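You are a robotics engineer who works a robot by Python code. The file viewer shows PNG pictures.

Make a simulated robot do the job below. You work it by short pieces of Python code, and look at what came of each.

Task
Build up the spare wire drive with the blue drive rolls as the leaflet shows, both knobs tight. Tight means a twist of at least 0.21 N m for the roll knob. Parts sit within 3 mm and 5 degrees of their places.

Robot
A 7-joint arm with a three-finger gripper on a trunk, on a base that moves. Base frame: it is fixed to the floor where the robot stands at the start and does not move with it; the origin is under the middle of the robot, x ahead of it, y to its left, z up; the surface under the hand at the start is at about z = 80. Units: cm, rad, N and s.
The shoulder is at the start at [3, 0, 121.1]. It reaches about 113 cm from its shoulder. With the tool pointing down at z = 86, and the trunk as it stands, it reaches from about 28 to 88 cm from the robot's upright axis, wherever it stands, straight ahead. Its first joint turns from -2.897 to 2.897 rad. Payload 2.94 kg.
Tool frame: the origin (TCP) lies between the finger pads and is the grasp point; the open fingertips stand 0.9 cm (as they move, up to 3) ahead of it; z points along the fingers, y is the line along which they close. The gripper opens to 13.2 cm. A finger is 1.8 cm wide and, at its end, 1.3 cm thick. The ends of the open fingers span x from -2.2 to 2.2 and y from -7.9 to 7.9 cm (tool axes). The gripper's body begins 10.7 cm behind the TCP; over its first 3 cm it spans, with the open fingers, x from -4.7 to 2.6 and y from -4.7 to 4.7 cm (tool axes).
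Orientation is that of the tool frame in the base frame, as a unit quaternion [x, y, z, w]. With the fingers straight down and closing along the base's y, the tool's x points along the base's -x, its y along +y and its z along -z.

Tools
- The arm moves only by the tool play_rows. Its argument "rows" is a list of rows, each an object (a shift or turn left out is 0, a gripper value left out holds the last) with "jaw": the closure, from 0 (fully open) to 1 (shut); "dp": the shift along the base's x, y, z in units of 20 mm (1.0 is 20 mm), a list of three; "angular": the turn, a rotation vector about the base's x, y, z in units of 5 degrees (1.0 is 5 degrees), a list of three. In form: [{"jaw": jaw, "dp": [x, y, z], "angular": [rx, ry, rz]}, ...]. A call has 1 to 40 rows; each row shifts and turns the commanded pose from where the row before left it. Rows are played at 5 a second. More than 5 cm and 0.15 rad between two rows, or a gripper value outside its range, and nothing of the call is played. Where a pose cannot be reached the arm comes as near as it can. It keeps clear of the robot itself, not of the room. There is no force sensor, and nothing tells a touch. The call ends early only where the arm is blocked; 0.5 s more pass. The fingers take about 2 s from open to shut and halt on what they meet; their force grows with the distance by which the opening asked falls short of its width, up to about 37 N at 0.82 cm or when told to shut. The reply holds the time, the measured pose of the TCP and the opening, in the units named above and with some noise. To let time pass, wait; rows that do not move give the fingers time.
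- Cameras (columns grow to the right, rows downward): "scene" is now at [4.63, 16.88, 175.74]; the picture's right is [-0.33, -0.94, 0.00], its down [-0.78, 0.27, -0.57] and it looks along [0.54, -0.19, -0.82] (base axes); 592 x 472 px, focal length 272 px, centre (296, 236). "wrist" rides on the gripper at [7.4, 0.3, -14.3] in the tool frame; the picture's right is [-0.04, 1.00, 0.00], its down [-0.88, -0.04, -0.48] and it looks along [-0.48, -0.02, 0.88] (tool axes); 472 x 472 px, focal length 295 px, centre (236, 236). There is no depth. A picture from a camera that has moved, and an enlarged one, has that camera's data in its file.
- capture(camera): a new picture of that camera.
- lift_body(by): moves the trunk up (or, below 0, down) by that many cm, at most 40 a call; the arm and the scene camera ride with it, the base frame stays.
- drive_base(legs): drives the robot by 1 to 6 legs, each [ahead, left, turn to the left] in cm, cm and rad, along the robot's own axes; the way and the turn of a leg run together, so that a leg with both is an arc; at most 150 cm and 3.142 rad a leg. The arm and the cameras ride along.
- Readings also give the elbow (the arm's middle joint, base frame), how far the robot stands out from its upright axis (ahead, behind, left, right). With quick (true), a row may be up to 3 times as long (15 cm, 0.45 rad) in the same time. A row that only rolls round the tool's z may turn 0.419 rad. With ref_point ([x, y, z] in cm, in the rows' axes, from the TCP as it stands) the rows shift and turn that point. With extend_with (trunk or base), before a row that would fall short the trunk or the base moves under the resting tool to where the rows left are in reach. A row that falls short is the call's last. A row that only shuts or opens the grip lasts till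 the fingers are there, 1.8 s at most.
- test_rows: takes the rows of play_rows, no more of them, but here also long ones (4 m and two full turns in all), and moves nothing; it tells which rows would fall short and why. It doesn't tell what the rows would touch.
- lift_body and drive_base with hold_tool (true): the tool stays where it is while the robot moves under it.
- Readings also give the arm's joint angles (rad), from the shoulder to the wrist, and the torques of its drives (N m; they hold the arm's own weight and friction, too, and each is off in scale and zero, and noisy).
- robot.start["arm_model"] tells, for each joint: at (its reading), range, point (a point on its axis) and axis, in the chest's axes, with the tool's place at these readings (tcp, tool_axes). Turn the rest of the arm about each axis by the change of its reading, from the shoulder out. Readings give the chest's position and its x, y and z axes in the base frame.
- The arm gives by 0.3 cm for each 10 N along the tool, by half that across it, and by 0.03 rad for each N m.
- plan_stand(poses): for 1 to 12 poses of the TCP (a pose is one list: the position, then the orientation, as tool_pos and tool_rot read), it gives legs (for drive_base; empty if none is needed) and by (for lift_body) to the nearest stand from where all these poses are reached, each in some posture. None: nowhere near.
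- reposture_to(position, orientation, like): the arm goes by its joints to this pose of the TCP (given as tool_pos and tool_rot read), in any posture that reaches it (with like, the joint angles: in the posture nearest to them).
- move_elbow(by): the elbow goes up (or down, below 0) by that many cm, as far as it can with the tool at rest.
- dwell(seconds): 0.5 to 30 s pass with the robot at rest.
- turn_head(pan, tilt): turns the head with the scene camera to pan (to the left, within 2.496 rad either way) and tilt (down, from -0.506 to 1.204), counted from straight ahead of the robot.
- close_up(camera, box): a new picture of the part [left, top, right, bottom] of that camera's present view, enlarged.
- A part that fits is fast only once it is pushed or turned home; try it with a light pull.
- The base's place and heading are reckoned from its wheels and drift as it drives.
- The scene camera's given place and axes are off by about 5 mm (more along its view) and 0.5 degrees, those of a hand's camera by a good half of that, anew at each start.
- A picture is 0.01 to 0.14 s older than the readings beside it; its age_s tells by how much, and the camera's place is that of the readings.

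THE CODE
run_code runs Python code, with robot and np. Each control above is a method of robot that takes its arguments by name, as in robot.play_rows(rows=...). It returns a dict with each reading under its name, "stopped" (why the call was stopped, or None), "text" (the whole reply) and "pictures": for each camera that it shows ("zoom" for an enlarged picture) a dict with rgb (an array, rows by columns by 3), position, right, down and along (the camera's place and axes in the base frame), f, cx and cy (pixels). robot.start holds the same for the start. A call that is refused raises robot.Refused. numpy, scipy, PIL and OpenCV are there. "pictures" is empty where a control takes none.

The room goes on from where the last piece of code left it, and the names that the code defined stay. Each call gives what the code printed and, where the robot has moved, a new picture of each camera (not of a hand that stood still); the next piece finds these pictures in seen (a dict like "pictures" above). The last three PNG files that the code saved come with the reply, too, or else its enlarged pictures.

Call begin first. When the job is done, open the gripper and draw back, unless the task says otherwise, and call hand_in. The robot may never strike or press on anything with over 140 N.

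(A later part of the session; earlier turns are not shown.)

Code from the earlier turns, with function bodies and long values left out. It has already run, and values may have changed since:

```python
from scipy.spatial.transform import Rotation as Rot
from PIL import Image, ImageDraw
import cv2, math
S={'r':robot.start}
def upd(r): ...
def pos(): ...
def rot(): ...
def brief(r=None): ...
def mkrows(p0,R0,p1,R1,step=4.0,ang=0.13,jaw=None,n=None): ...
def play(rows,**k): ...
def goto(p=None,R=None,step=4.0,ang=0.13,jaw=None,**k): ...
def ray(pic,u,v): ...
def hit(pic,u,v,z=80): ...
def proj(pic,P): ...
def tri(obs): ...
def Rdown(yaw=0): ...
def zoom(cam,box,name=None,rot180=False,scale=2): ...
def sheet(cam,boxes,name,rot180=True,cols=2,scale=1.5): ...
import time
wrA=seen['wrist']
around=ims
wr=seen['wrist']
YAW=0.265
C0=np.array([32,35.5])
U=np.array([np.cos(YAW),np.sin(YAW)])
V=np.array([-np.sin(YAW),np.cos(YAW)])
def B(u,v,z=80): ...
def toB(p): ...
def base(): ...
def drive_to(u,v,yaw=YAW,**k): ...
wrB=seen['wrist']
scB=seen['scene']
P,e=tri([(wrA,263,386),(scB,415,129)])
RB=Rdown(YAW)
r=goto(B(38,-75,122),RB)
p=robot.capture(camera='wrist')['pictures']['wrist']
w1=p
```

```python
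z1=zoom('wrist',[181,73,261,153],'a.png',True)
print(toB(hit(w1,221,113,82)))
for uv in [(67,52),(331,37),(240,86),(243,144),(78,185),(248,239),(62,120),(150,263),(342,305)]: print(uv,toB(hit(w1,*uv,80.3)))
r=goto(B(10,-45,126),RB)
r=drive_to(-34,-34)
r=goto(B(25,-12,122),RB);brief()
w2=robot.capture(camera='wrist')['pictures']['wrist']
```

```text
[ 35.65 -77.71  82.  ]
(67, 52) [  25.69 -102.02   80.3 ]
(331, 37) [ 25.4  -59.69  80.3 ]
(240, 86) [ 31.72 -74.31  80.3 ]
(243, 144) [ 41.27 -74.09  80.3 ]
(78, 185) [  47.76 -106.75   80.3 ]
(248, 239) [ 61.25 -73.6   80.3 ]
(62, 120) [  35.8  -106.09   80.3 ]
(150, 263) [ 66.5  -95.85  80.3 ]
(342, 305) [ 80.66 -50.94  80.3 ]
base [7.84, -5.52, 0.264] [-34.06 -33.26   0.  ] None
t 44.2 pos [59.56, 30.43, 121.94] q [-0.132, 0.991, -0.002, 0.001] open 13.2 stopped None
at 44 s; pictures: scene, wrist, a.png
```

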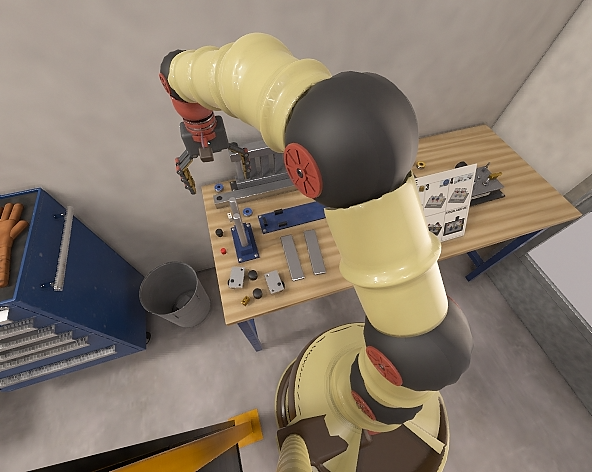

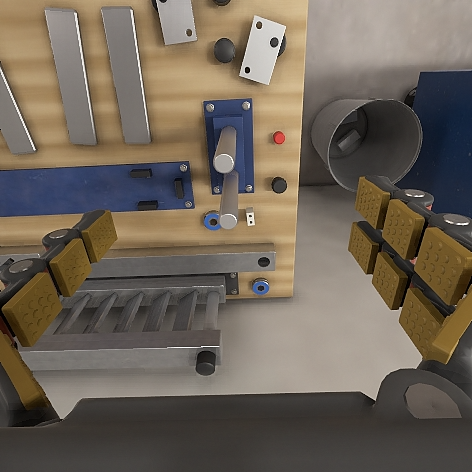

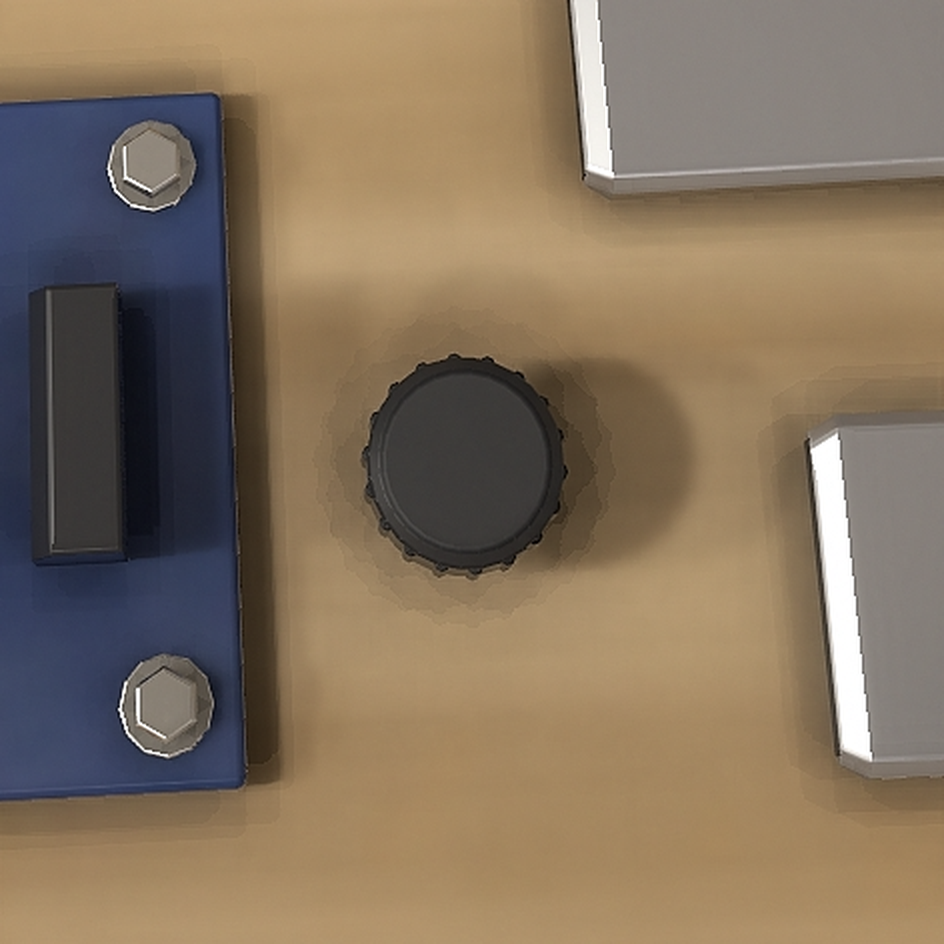

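```python
z2=zoom('wrist',[180,110,310,240],'a.png',True,2.5)
z3=zoom('wrist',[190,190,310,310],'b.png',True,2.5)
for n,uv,z in [('white',(250,216),82.4),('roll1',(212,222),81.5),('roll2',(260,288),81.5),('knob1',(279,185),82.4),('red1',(279,137),82),('cornerBL',(293,297),80)]: print(n,toB(hit(w2,*uv,z)))
sc2=seen['scene']
print(tri([(w2,223,162),(wr,0,0)][:1]+[(sc2,233,202)]))
```

```text
white [ 42.67 -10.38  82.4 ]
roll1 [ 44.13 -18.21  81.5 ]
roll2 [61.68 -8.37 81.5 ]
knob1 [36.41 -4.76 82.4 ]
red1 [27.69 -4.95 82.  ]
cornerBL [65.96 -0.22 80.  ]
(array([ 57.86,  28.49, 115.7 ]), [array([-5.9,  1.3]), array([-1.4,  0.6])])
at 44 s; pictures: a.png, b.png
```

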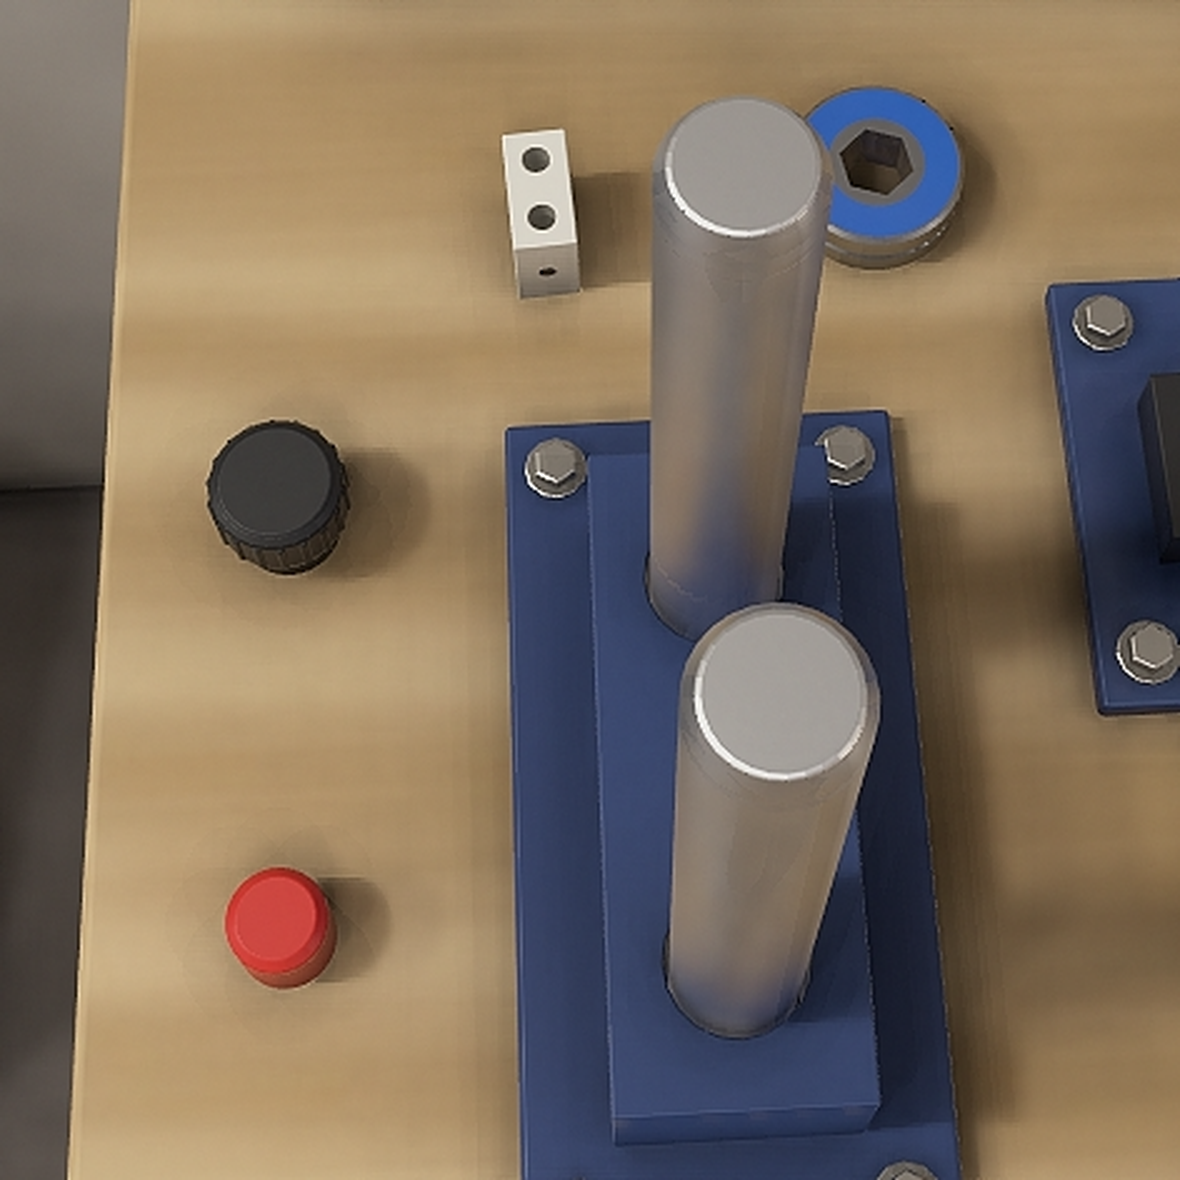

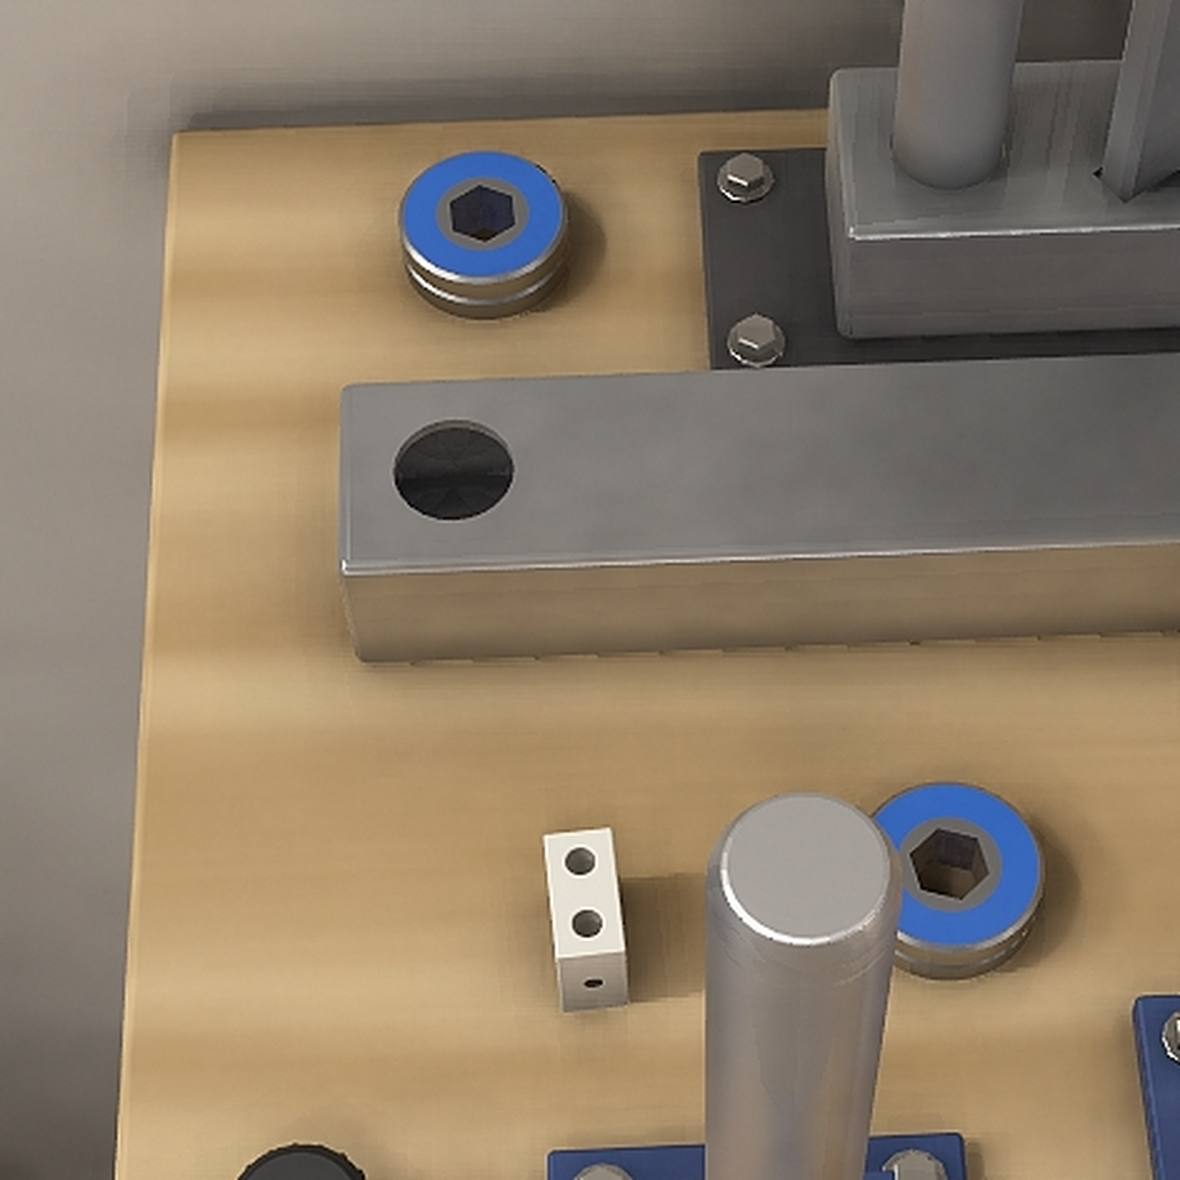

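```python
L=[]
for i in range(8):
    r=robot.capture(camera='wrist'); p=r['pictures']['wrist']
    print({k:v for k,v in r.items() if k not in('pictures','text')} if i==0 else '', p['position'],np.round(p['along'],4).tolist(),np.round(p['right'],4).tolist())
for i in range(6):
    r=robot.dwell(seconds=0.5); print(r['tool_pos'],r['tool_rot'],r['joint angles'],r['joint torques'],r['chest position'],r['robot x, y, heading'])
```

```text
{'stopped': None, 'taken': ''} [ 52.25  28.68 136.29] [0.468, 0.1018, -0.8778] [-0.2213, 0.9752, -0.0049]
 [ 52.25  28.68 136.29] [0.468, 0.1018, -0.8778] [-0.2213, 0.9752, -0.0049]
 [ 52.25  28.68 136.29] [0.468, 0.1018, -0.8778] [-0.2213, 0.9752, -0.0049]
 [ 52.25  28.68 136.29] [0.468, 0.1018, -0.8778] [-0.2213, 0.9752, -0.0049]
 [ 52.25  28.68 136.29] [0.468, 0.1018, -0.8778] [-0.2213, 0.9752, -0.0049]
 [ 52.25  28.68 136.29] [0.468, 0.1018, -0.8778] [-0.2213, 0.9752, -0.0049]
 [ 52.25  28.68 136.29] [0.468, 0.1018, -0.8778] [-0.2213, 0.9752, -0.0049]
 [ 52.25  28.68 136.29] [0.468, 0.1018, -0.8778] [-0.2213, 0.9752, -0.0049]
[59.58, 30.41, 121.94] [-0.132, 0.991, -0.002, 0.001] [-0.361, 0.185, 0.36, 1.395, -0.007, 1.197, 0.361] [1.23, -24.04, -21.64, -13.47, 0.12, 0.1, 0.11] [8.41, -5.2, 120.93] [7.85, -5.54, 0.264]
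[59.56, 30.4, 121.95] [-0.132, 0.991, -0.002, 0.001] [-0.361, 0.183, 0.36, 1.395, -0.007, 1.197, 0.361] [1.29, -23.5, -21.71, -13.64, 0.14, 0.08, 0.09] [8.4, -5.2, 120.93] [7.85, -5.54, 0.264]
[59.56, 30.4, 121.95] [-0.132, 0.991, -0.002, 0.001] [-0.361, 0.183, 0.36, 1.395, -0.007, 1.197, 0.361] [1.28, -23.77, -21.6, -13.53, 0.1, 0.1, 0.1] [8.4, -5.2, 120.93] [7.85, -5.54, 0.264]
[59.57, 30.41, 121.95] [-0.132, 0.991, -0.002, 0.001] [-0.361, 0.183, 0.36, 1.395, -0.007, 1.197, 0.361] [1.41, -24.01, -21.49, -13.73, 0.12, 0.1, 0.07] [8.41, -5.2, 120.93] [7.85, -5.54, 0.264]
[59.57, 30.41, 121.95] [-0.132, 0.991, -0.002, 0.001] [-0.361, 0.183, 0.36, 1.395, -0.007, 1.197, 0.361] [1.44, -23.74, -21.64, -13.7, 0.13, 0.08, 0.07] [8.41, -5.2, 120.93] [7.85, -5.54, 0.264]
[59.56, 30.41, 121.95] [-0.132, 0.991, -0.002, 0.001] [-0.361, 0.183, 0.36, 1.395, -0.007, 1.197, 0.361] [1.46, -23.81, -21.68, -13.7, 0.12, 0.09, 0.1] [8.41, -5.2, 120.93] [7.85, -5.54, 0.264]
at 47 s; pictures: scene, wrist
```

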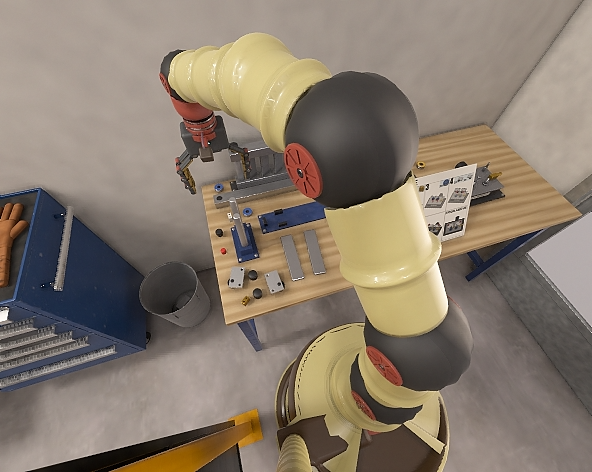

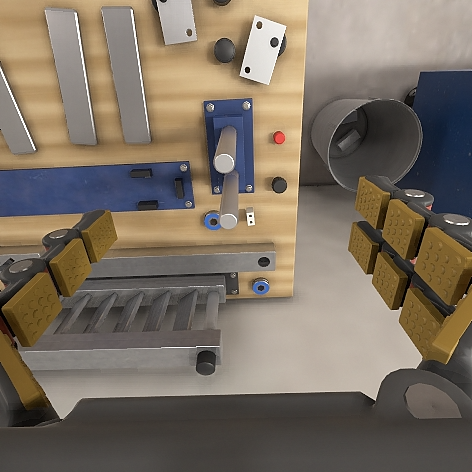

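```python
r=goto(B(8,-34,125),RB)
r=drive_to(-33,-125)
r=upd(robot.turn_head(pan=-0.25,tilt=1.0))
print(r['text'])
```

```text
base [33.57, -95.75, 0.286] [ -32.86 -127.08    0.  ] None
t: 55.9
tool_pos: [73.82, -84.7, 125.35]
tool_rot: [-0.144, 0.99, 0.002, -0.001]
opening: 13.2
joint angles: [0.024, -0.335, 0.412, 1.888, 0.005, 1.176, -0.03]
joint torques: [1.2, -10.03, -16.37, -13.38, 0.13, 0.13, 0.07]
elbow: [35.17, -95.24, 164.22]
trunk travel left (down, up): [-27.5, 26.5]
robot x, y, heading: [33.56, -95.7, 0.286]
stands out: [46.2, 27.9, 27.6, 27.0]
chest position: [34.01, -95.58, 120.97]
chest axes: [[0.9596, 0.2813, -0.0023], [-0.2813, 0.9596, -0.0009], [0.0019, 0.0015, 1.0]]
head pan, tilt: [-0.25, 1.0]
at 56 s; pictures: scene, wrist
```

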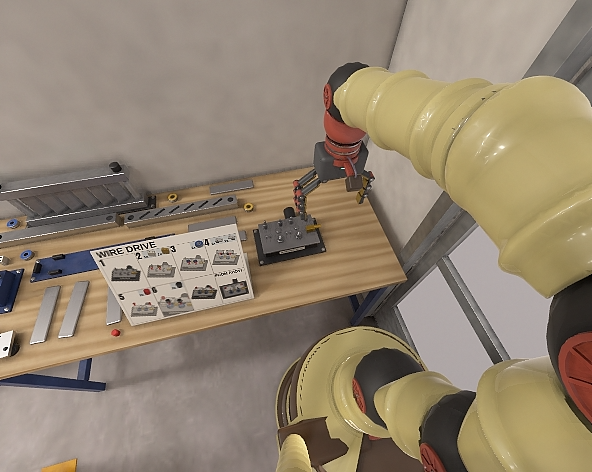

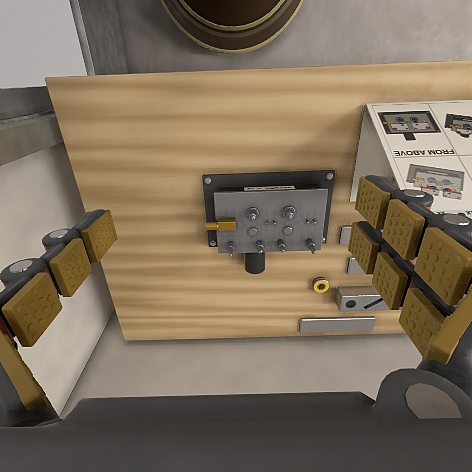

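```python
def jaw(j,extra=0):
    r=play([{'jaw':float(j)}]+[{} for _ in range(extra)]); return r
def cap(cam='wrist'): return robot.capture(camera=cam)['pictures'][cam]
def zoom_at(cam,P,half,name=None,rot180=None,scale=2,pic=None):
    pic=pic or cap(cam); u,v=proj(pic,P); H,W=pic['rgb'].shape[:2]
    hw=half*W/H
    u=np.clip(u,hw,W-hw); v=np.clip(v,half,H-half)
    return zoom(cam,[u-hw,v-half,u+hw,v+half],name,False if rot180 is None else rot180,scale)
def montage(ims,name,cols=2,scale=1.0):
    ims=[Image.fromarray(i['rgb']) if isinstance(i,dict) else i for i in ims]
    if scale!=1: ims=[i.resize((int(i.width*scale),int(i.height*scale)),Image.LANCZOS) for i in ims]
    w=max(i.width for i in ims);h=max(i.height for i in ims)
    out=Image.new('RGB',(w*cols,h*((len(ims)+cols-1)//cols)))
    for i,im in enumerate(ims): out.paste(im,((i%cols)*w,(i//cols)*h))
    out.save(name)
r=goto(B(18,-122,118),RB)
G=[]
for j in [0,0.5,0.7,0.8,0.9,1.0]:
    r=jaw(j,3); w=cap(); s=zoom_at('scene',pos()+[0,0,3],40)
    G.append((j,r,w,s)); print(j,r['opening'],r['t'],r['tool_pos'])
montage([g[2] for g in G],'a.png',3); montage([g[3] for g in G],'b.png',3)
```

```text
0 13.2 59.1 [81.58, -77.67, 118.0]
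0.5 6.58 61.2 [81.55, -77.76, 117.86]
0.7 3.94 62.8 [81.48, -77.71, 117.89]
0.8 2.63 64.2 [81.48, -77.66, 117.84]
0.9 1.34 65.8 [81.48, -77.57, 117.84]
1.0 0.01 67.2 [81.48, -77.62, 117.79]
at 67 s; pictures: scene, wrist, a.png, b.png
```

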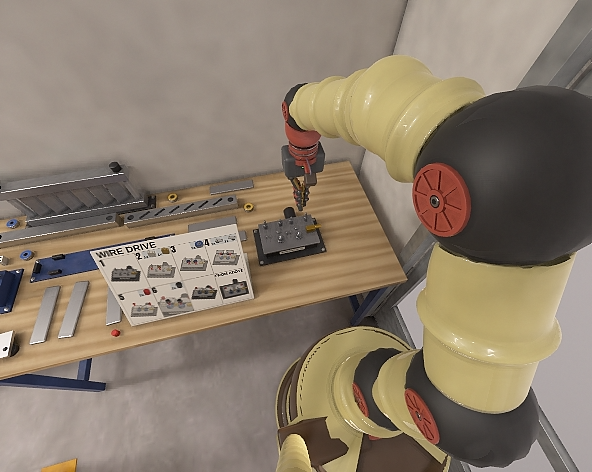

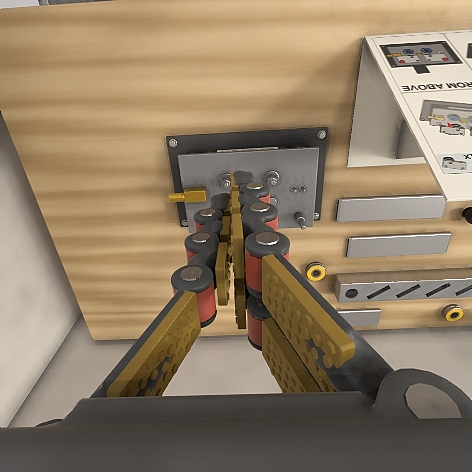

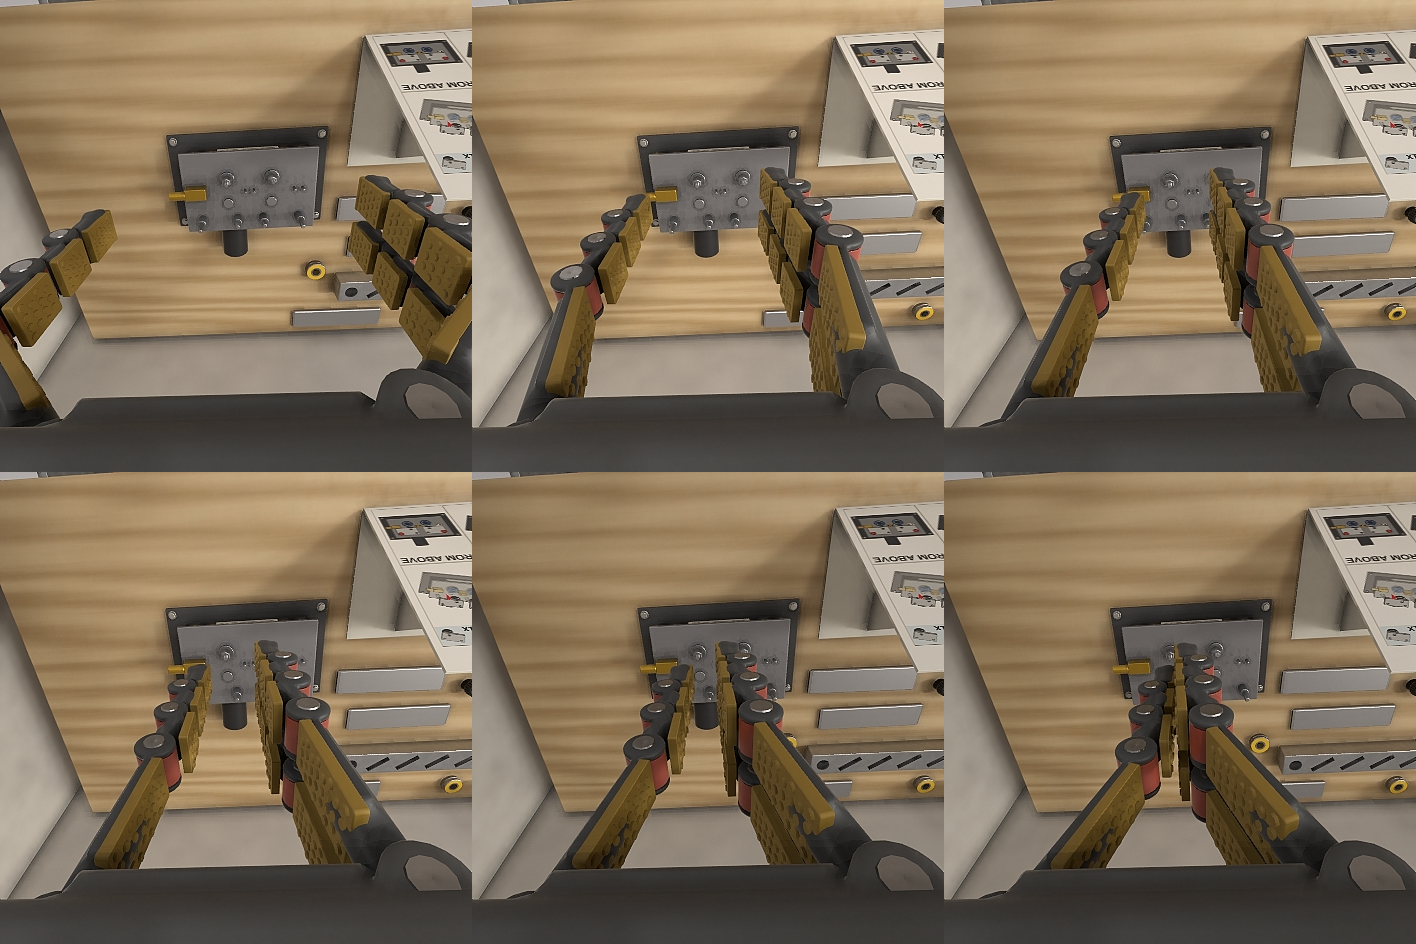

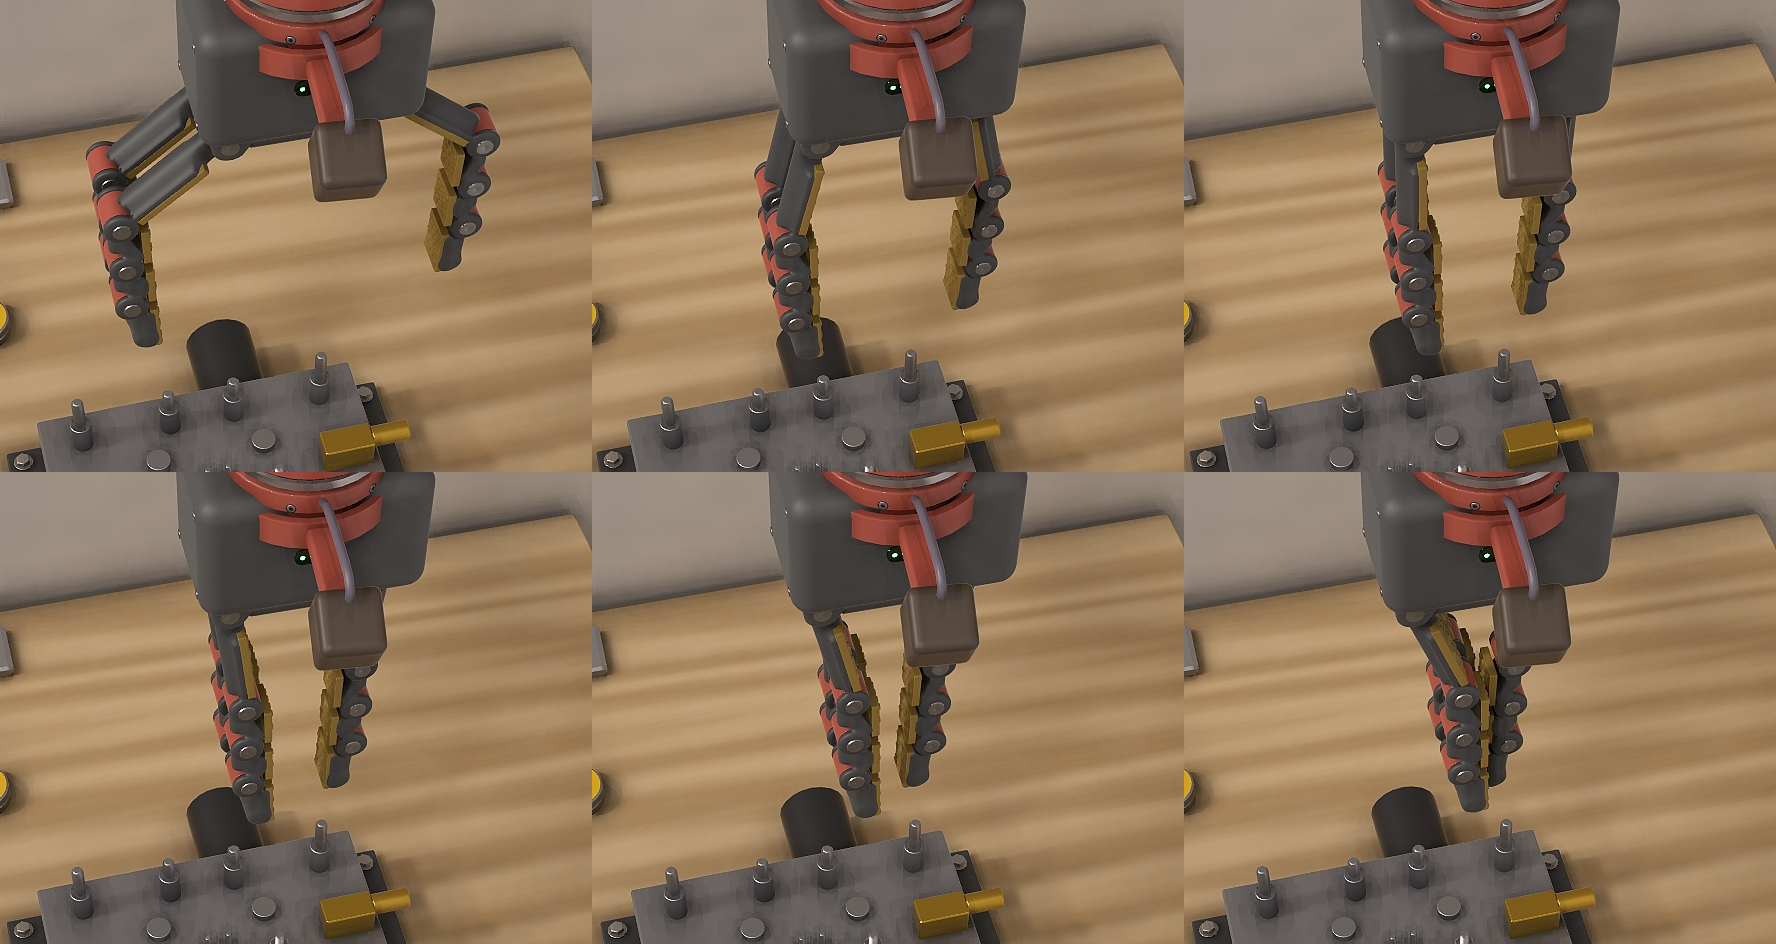

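```python
r=jaw(0.0,2)
def camR(p): return np.array([p['right'],p['down'],p['along']],float).T
def orth(M):
    u,s,vt=np.linalg.svd(M); return u@vt
# nominal camera in the tool frame
Ts=[];Rs=[]
for j,r,w,s in G:
    Rt=Rot.from_quat(r['tool_rot']); Ts.append(Rt.inv().apply(w['position']-np.array(r['tool_pos']))); Rs.append(Rt.inv()*Rot.from_matrix(orth(camR(w))))
tc=np.mean(Ts,0); Rc=Rot.concatenate(Rs).mean(); print(tc,np.std(Ts,0),np.round(Rc.as_matrix(),4).tolist())
def hires(cam,n=3,box=None):
    p0=cap(cam); H,W=p0['rgb'].shape[:2]
    if box is None: box=[0,0,W,H]
    l,t,rr,b=box; dw=(rr-l)/n; dh=(b-t)/n
    tiles=[[zoom(cam,[l+i*dw,t+j*dh,l+(i+1)*dw,t+(j+1)*dh]) for i in range(n)] for j in range(n)]
    return tiles,p0
t0=time.time(); tiles,p0=hires('wrist',2); print(time.time()-t0)
for row in tiles:
    for t in row: print(t['rgb'].shape,t['f'],t['cx'],t['cy'],t['position'],t['along'],t.get('age_s'))
print(p0['f'])
```

```text
[  7.47   0.22 -14.33] [0.14 0.12 0.04] [[-0.0445, -0.8785, -0.4756], [0.999, -0.0395, -0.0206], [-0.0007, -0.4761, 0.8794]]
2.5800297260284424
(472, 472, 3) 590.3 472.0 472.0 [ 74.25 -79.38 132.07] [ 0.46  0.1  -0.88] 0.027
(472, 472, 3) 590.3 0.0 472.0 [ 74.25 -79.38 132.07] [ 0.46  0.1  -0.88] 0.027
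(472, 472, 3) 590.3 472.0 0.0 [ 74.25 -79.38 132.07] [ 0.46  0.1  -0.88] 0.027
(472, 472, 3) 590.3 0.0 0.0 [ 74.25 -79.38 132.07] [ 0.46  0.1  -0.88] 0.027
295.1
at 70 s; pictures: scene, wrist, 102_zoom.png, 103_zoom.png, 104_zoom.png
```

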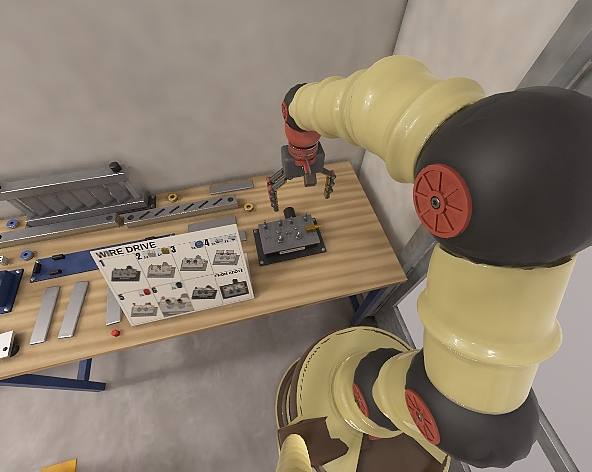

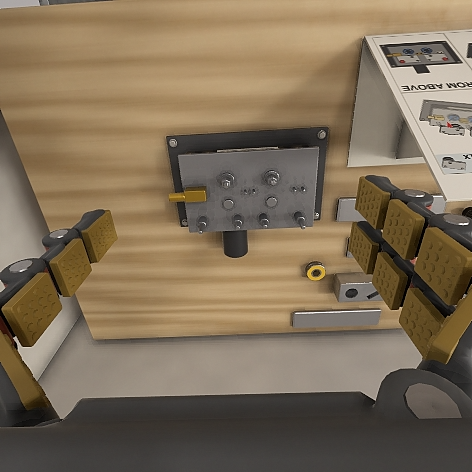

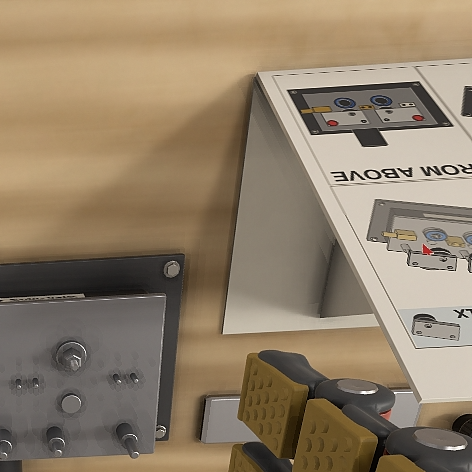

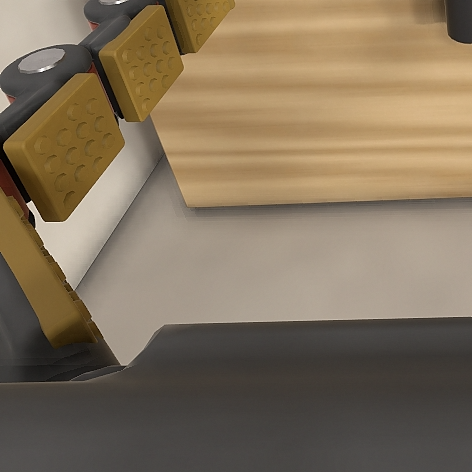

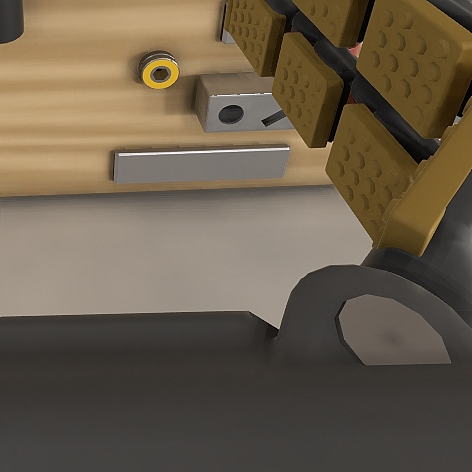

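```python
def gray(p): return cv2.cvtColor(p['rgb'],cv2.COLOR_RGB2GRAY).astype(np.float32)
w0=G[0][2]; P=hit(w0,400,70,85)
for j,r,w,s in G:
    a=gray(w0)[35:100,370:470]; b=gray(w)[35:100,370:470]
    sh,_=cv2.phaseCorrelate(a,b)
    print(j,r['tool_pos'],r['tool_rot'],w['position'],np.round(w['along'],4).tolist(),'img',np.round(sh,2),'pred',proj(w,P)-proj(w0,P), r['joint angles'])
for i in range(5):
    r=upd(robot.play_rows(rows=[{}])); w=cap()
    Rt=Rot.from_quat(r['tool_rot']); print(r['t'],r['tool_pos'],w['position'],Rt.inv().apply(w['position']-np.array(r['tool_pos'])))
for i in range(5):
    r=upd(robot.dwell(seconds=0.5)); w=cap()
    Rt=Rot.from_quat(r['tool_rot']); print(r['t'],r['tool_pos'],w['position'],Rt.inv().apply(w['position']-np.array(r['tool_pos'])))
Image.new('RGB',(8,8)).save('a.png')
```

```text
0 [81.58, -77.67, 118.0] [-0.133, 0.991, 0.001, 0.001] [ 74.04 -79.48 132.3 ] [0.4672, 0.1076, -0.8776] img [0. 0.] pred [0. 0.] [-0.08, -0.098, 0.473, 1.735, 0.0, 1.025, 0.096]
0.5 [81.55, -77.76, 117.86] [-0.135, 0.991, 0.001, 0.001] [ 74.14 -79.41 132.21] [0.4642, 0.1096, -0.8789] img [-1.5   0.45] pred [-1.55 -0.04] [-0.077, -0.096, 0.473, 1.735, 0.005, 1.023, 0.093]
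0.7 [81.48, -77.71, 117.89] [-0.135, 0.991, 0.001, 0.0] [ 74.15 -79.45 132.26] [0.4636, 0.1085, -0.8794] img [-1.18  1.06] pred [-1.07  0.34] [-0.077, -0.096, 0.473, 1.735, 0.005, 1.026, 0.093]
0.8 [81.48, -77.66, 117.84] [-0.135, 0.991, 0.0, 0.0] [ 74.35 -79.52 132.1 ] [0.4622, 0.1084, -0.8802] img [-1.08  1.22] pred [ 0.62 -0.32] [-0.079, -0.096, 0.473, 1.735, 0.003, 1.026, 0.094]
0.9 [81.48, -77.57, 117.84] [-0.135, 0.991, 0.0, -0.001] [ 74.41 -79.44 132.18] [0.4629, 0.1074, -0.8798] img [-1.01  0.51] pred [ 0.74 -1.06] [-0.079, -0.093, 0.473, 1.731, 0.002, 1.028, 0.096]
1.0 [81.48, -77.62, 117.79] [-0.135, 0.991, 0.0, -0.001] [ 74.42 -79.48 132.13] [0.4623, 0.1063, -0.8803] img [-0.32  0.97] pred [ 1.58 -0.68] [-0.079, -0.093, 0.473, 1.731, 0.002, 1.028, 0.096]
70.1 [81.5, -77.64, 117.88] [ 74.25 -79.38 132.07] [  7.45   0.22 -14.19]
70.4 [81.5, -77.64, 117.88] [ 74.25 -79.38 132.07] [  7.45   0.22 -14.19]
70.7 [81.5, -77.64, 117.88] [ 74.25 -79.38 132.07] [  7.45   0.22 -14.19]
71.0 [81.5, -77.64, 117.88] [ 74.25 -79.38 132.08] [  7.45   0.22 -14.2 ]
71.3 [81.5, -77.64, 117.88] [ 74.25 -79.38 132.07] [  7.45   0.22 -14.19]
71.8 [81.5, -77.64, 117.88] [ 74.25 -79.38 132.07] [  7.45   0.22 -14.19]
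72.3 [81.5, -77.64, 117.88] [ 74.25 -79.38 132.07] [  7.45   0.22 -14.19]
72.8 [81.5, -77.64, 117.88] [ 74.25 -79.38 132.07] [  7.45   0.22 -14.19]
73.3 [81.5, -77.64, 117.88] [ 74.25 -79.38 132.07] [  7.45   0.22 -14.19]
73.9 [81.5, -77.64, 117.88] [ 74.25 -79.38 132.07] [  7.45   0.22 -14.19]
at 74 s; pictures: scene, wrist, a.png
```

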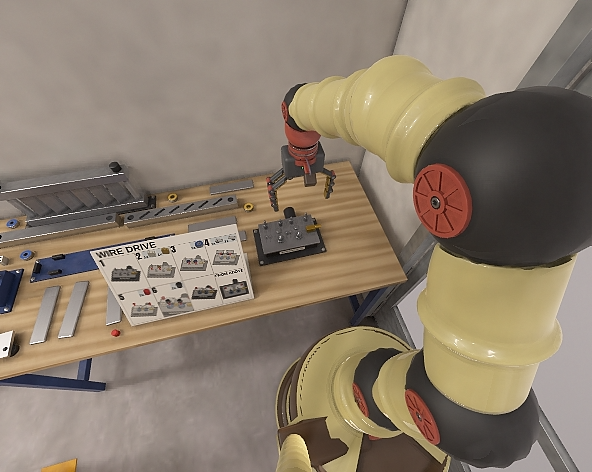

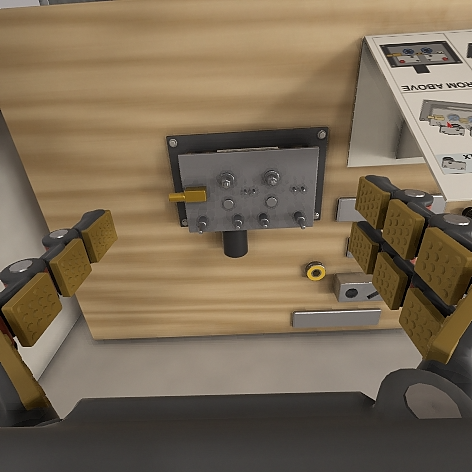

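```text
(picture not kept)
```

```python
def mosaic(cam='wrist',n=2,box=None):
    tiles,p0=hires(cam,n,box)
    rgb=np.vstack([np.hstack([t['rgb'] for t in row]) for row in tiles])
    p=dict(tiles[0][0]); p['rgb']=rgb; p['tool']=(pos(),rot()); return p
U3=np.array([*U,0]);V3=np.array([*V,0]);Z3=np.array([0,0,1.])
def look(target,dist,yaw,tilt,side=0,pix=(236,190)):
    # tool orientation: yaw about z, tilt forward, side tilt
    R=Rot.from_euler('z',YAW+yaw)*Rot.from_euler('y',-tilt)*Rot.from_euler('x',side)*Rot.from_quat([0,1,0,0])
    d=np.array([(pix[0]-236)/295.1,(pix[1]-236)/295.1,1]);d/=np.linalg.norm(d)
    c=np.array(target)-dist*(R*Rc).apply(d)
    return c-R.apply(tc),R
Lc=B(14.5,-81,93); Ln=-0.854*U3+0.52*Z3
def clear(p,R):
    pts=np.array([[sx*2.2,sy*8.5,1.0] for sx in(-1,1) for sy in(-1,1)]+[[10,0,-14],[0,9,-6],[0,-9,-6],[-5,0,-11]])
    W=R.apply(pts)+p
    return min(max((w-Lc)@Ln,w[2]-106.5) for w in W)
poses=[]
for dist,yaw,tilt,side in [(36,0,0.3,0),(32,0,0.7,0),(36,0.6,0.5,0),(40,1.1,0.2,-0.3),(44,1.6,-0.2,-0.5),(44,0.8,0,0),(42,0,-0.1,0),(42,-0.8,0,0),(44,-1.5,-0.2,0.5),(40,-1.0,0.2,0.3),(35,-0.5,0.5,0),(34,-0.2,0.5,0.4),(34,0.2,0.5,-0.4),(50,0,0.3,0),(30,0.2,0.4,0)]:
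    p,R=look(Lc,dist,yaw,tilt,side); poses.append((p,R)); print(toB(p),round(clear(p,R),1))
pp,RR=B(5,-110,120),RB
mins=[]
for p,R in poses:
    rv=(R*RR.inv()).as_rotvec()
    mins.append(round(min(clear(pp+(p-pp)*s,Rot.from_rotvec(rv*s)*RR) for s in np.linspace(0,1,11)),1)); pp,RR=p,R
print(mins)
def test(p,R):
    r=robot.test_rows(rows=mkrows(pos(),rot(),p,R,n=1)); return r['text']
for p,R in poses: print(test(p,R)[:200])
```

```text
[  4.34 -80.71 110.37] 15.5
[  1.83 -80.76 103.02] 14.4
[  3.27 -88.33 108.  ] 11.7
[  3.42 -86.81 113.6 ] 14.1
[  1.21 -83.81 117.58] 18.8
[  9.15 -85.92 120.13] 12.6
[ 10.47 -80.62 118.78] 14.4
[ 10.19 -76.01 118.25] 10.7
[  1.72 -79.56 117.97] 18.4
[  3.43 -75.92 113.8 ] 14.4
[  3.52 -74.68 107.33] 11.6
[  2.11 -85.27 105.53] 13.7
[  2.11 -76.23 105.35] 13.6
[ -4.04 -80.51 121.58] 28.5
[  6.82 -82.34 104.84] 9.2
[np.float64(15.5), np.float64(14.4), np.float64(11.7), np.float64(11.7), np.float64(14.1), np.float64(12.6), np.float64(12.1), np.float64(10.7), np.float64(10.7), np.float64(14.4), np.float64(11.6), np.float64(11.6), np.float64(13.6), np.float64(13.6), np.float64(9.2)]
every row is in reach
every row is in reach
every row is in reach
every row is in reach
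every row is in reach
every row is in reach
every row is in reach
every row is in reach
every row is in reach
every row is in reach
every row is in reach
every row is in reach
every row is in reach
every row is in reach
every row is in reach
at 74 s; pictures: scene, wrist
```

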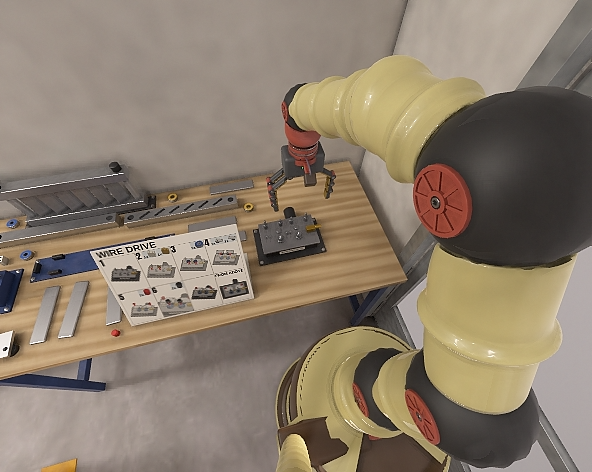

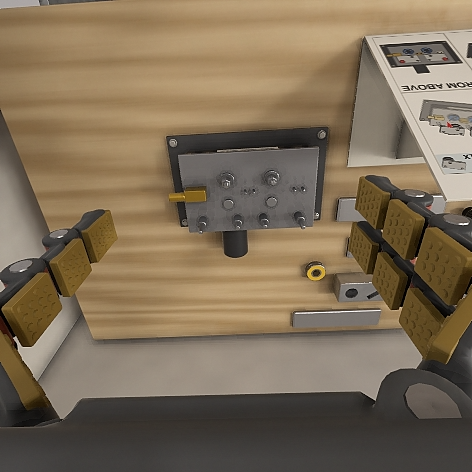

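```python
w=cap(); br=toB(hit(w,364,37)); print(br, toB(hit(w,348,166)))
assert np.linalg.norm(br[:2]-[6.5,-101.7])<3
r=goto(B(5,-110,120),RB)
CAL=[]
for p,R in poses:
    r=goto(p,R)
    if r['stopped']: break
    r=upd(robot.dwell(seconds=0.5))
    m=mosaic('wrist',2); m['read']=r; CAL.append(m)
    print(np.round(pos()-p,2),np.round((rot()*R.inv()).as_rotvec(),3))
montage(CAL,'a.png',5,0.4)
```

```text
[   6.34 -102.91   80.  ] [  25.47 -102.63   80.  ]
[ 0.45  0.13 -0.18] [ 0.01  0.01 -0.01]
[-0.17 -0.03 -0.19] [-0.   -0.    0.01]
[ 0.11 -0.17  0.17] [0. 0. 0.]
[-0.12 -0.02 -0.06] [ 0. -0.  0.]
[0.   0.04 0.02] [ 0.    0.   -0.01]
[ 0.02 -0.16  0.04] [-0.  0. -0.]
[-0.25  0.09 -0.07] [-0. -0.  0.]
[0.29 0.04 0.03] [-0.  0. -0.]
[-0.04 -0.05  0.28] [ 0. -0. -0.]
[-0.1   0.04 -0.19] [-0.  0. -0.]
[ 0.12  0.08 -0.  ] [-0. -0. -0.]
[ 0.03 -0.12  0.3 ] [ 0.01 -0.01  0.01]
[-0.1   0.29 -0.3 ] [-0.    0.   -0.01]
[-0.04 -0.4  -0.  ] [0. 0. 0.]
[-0.1   0.02  0.  ] [ 0. -0.  0.]
at 113 s; pictures: scene, wrist, a.png
```

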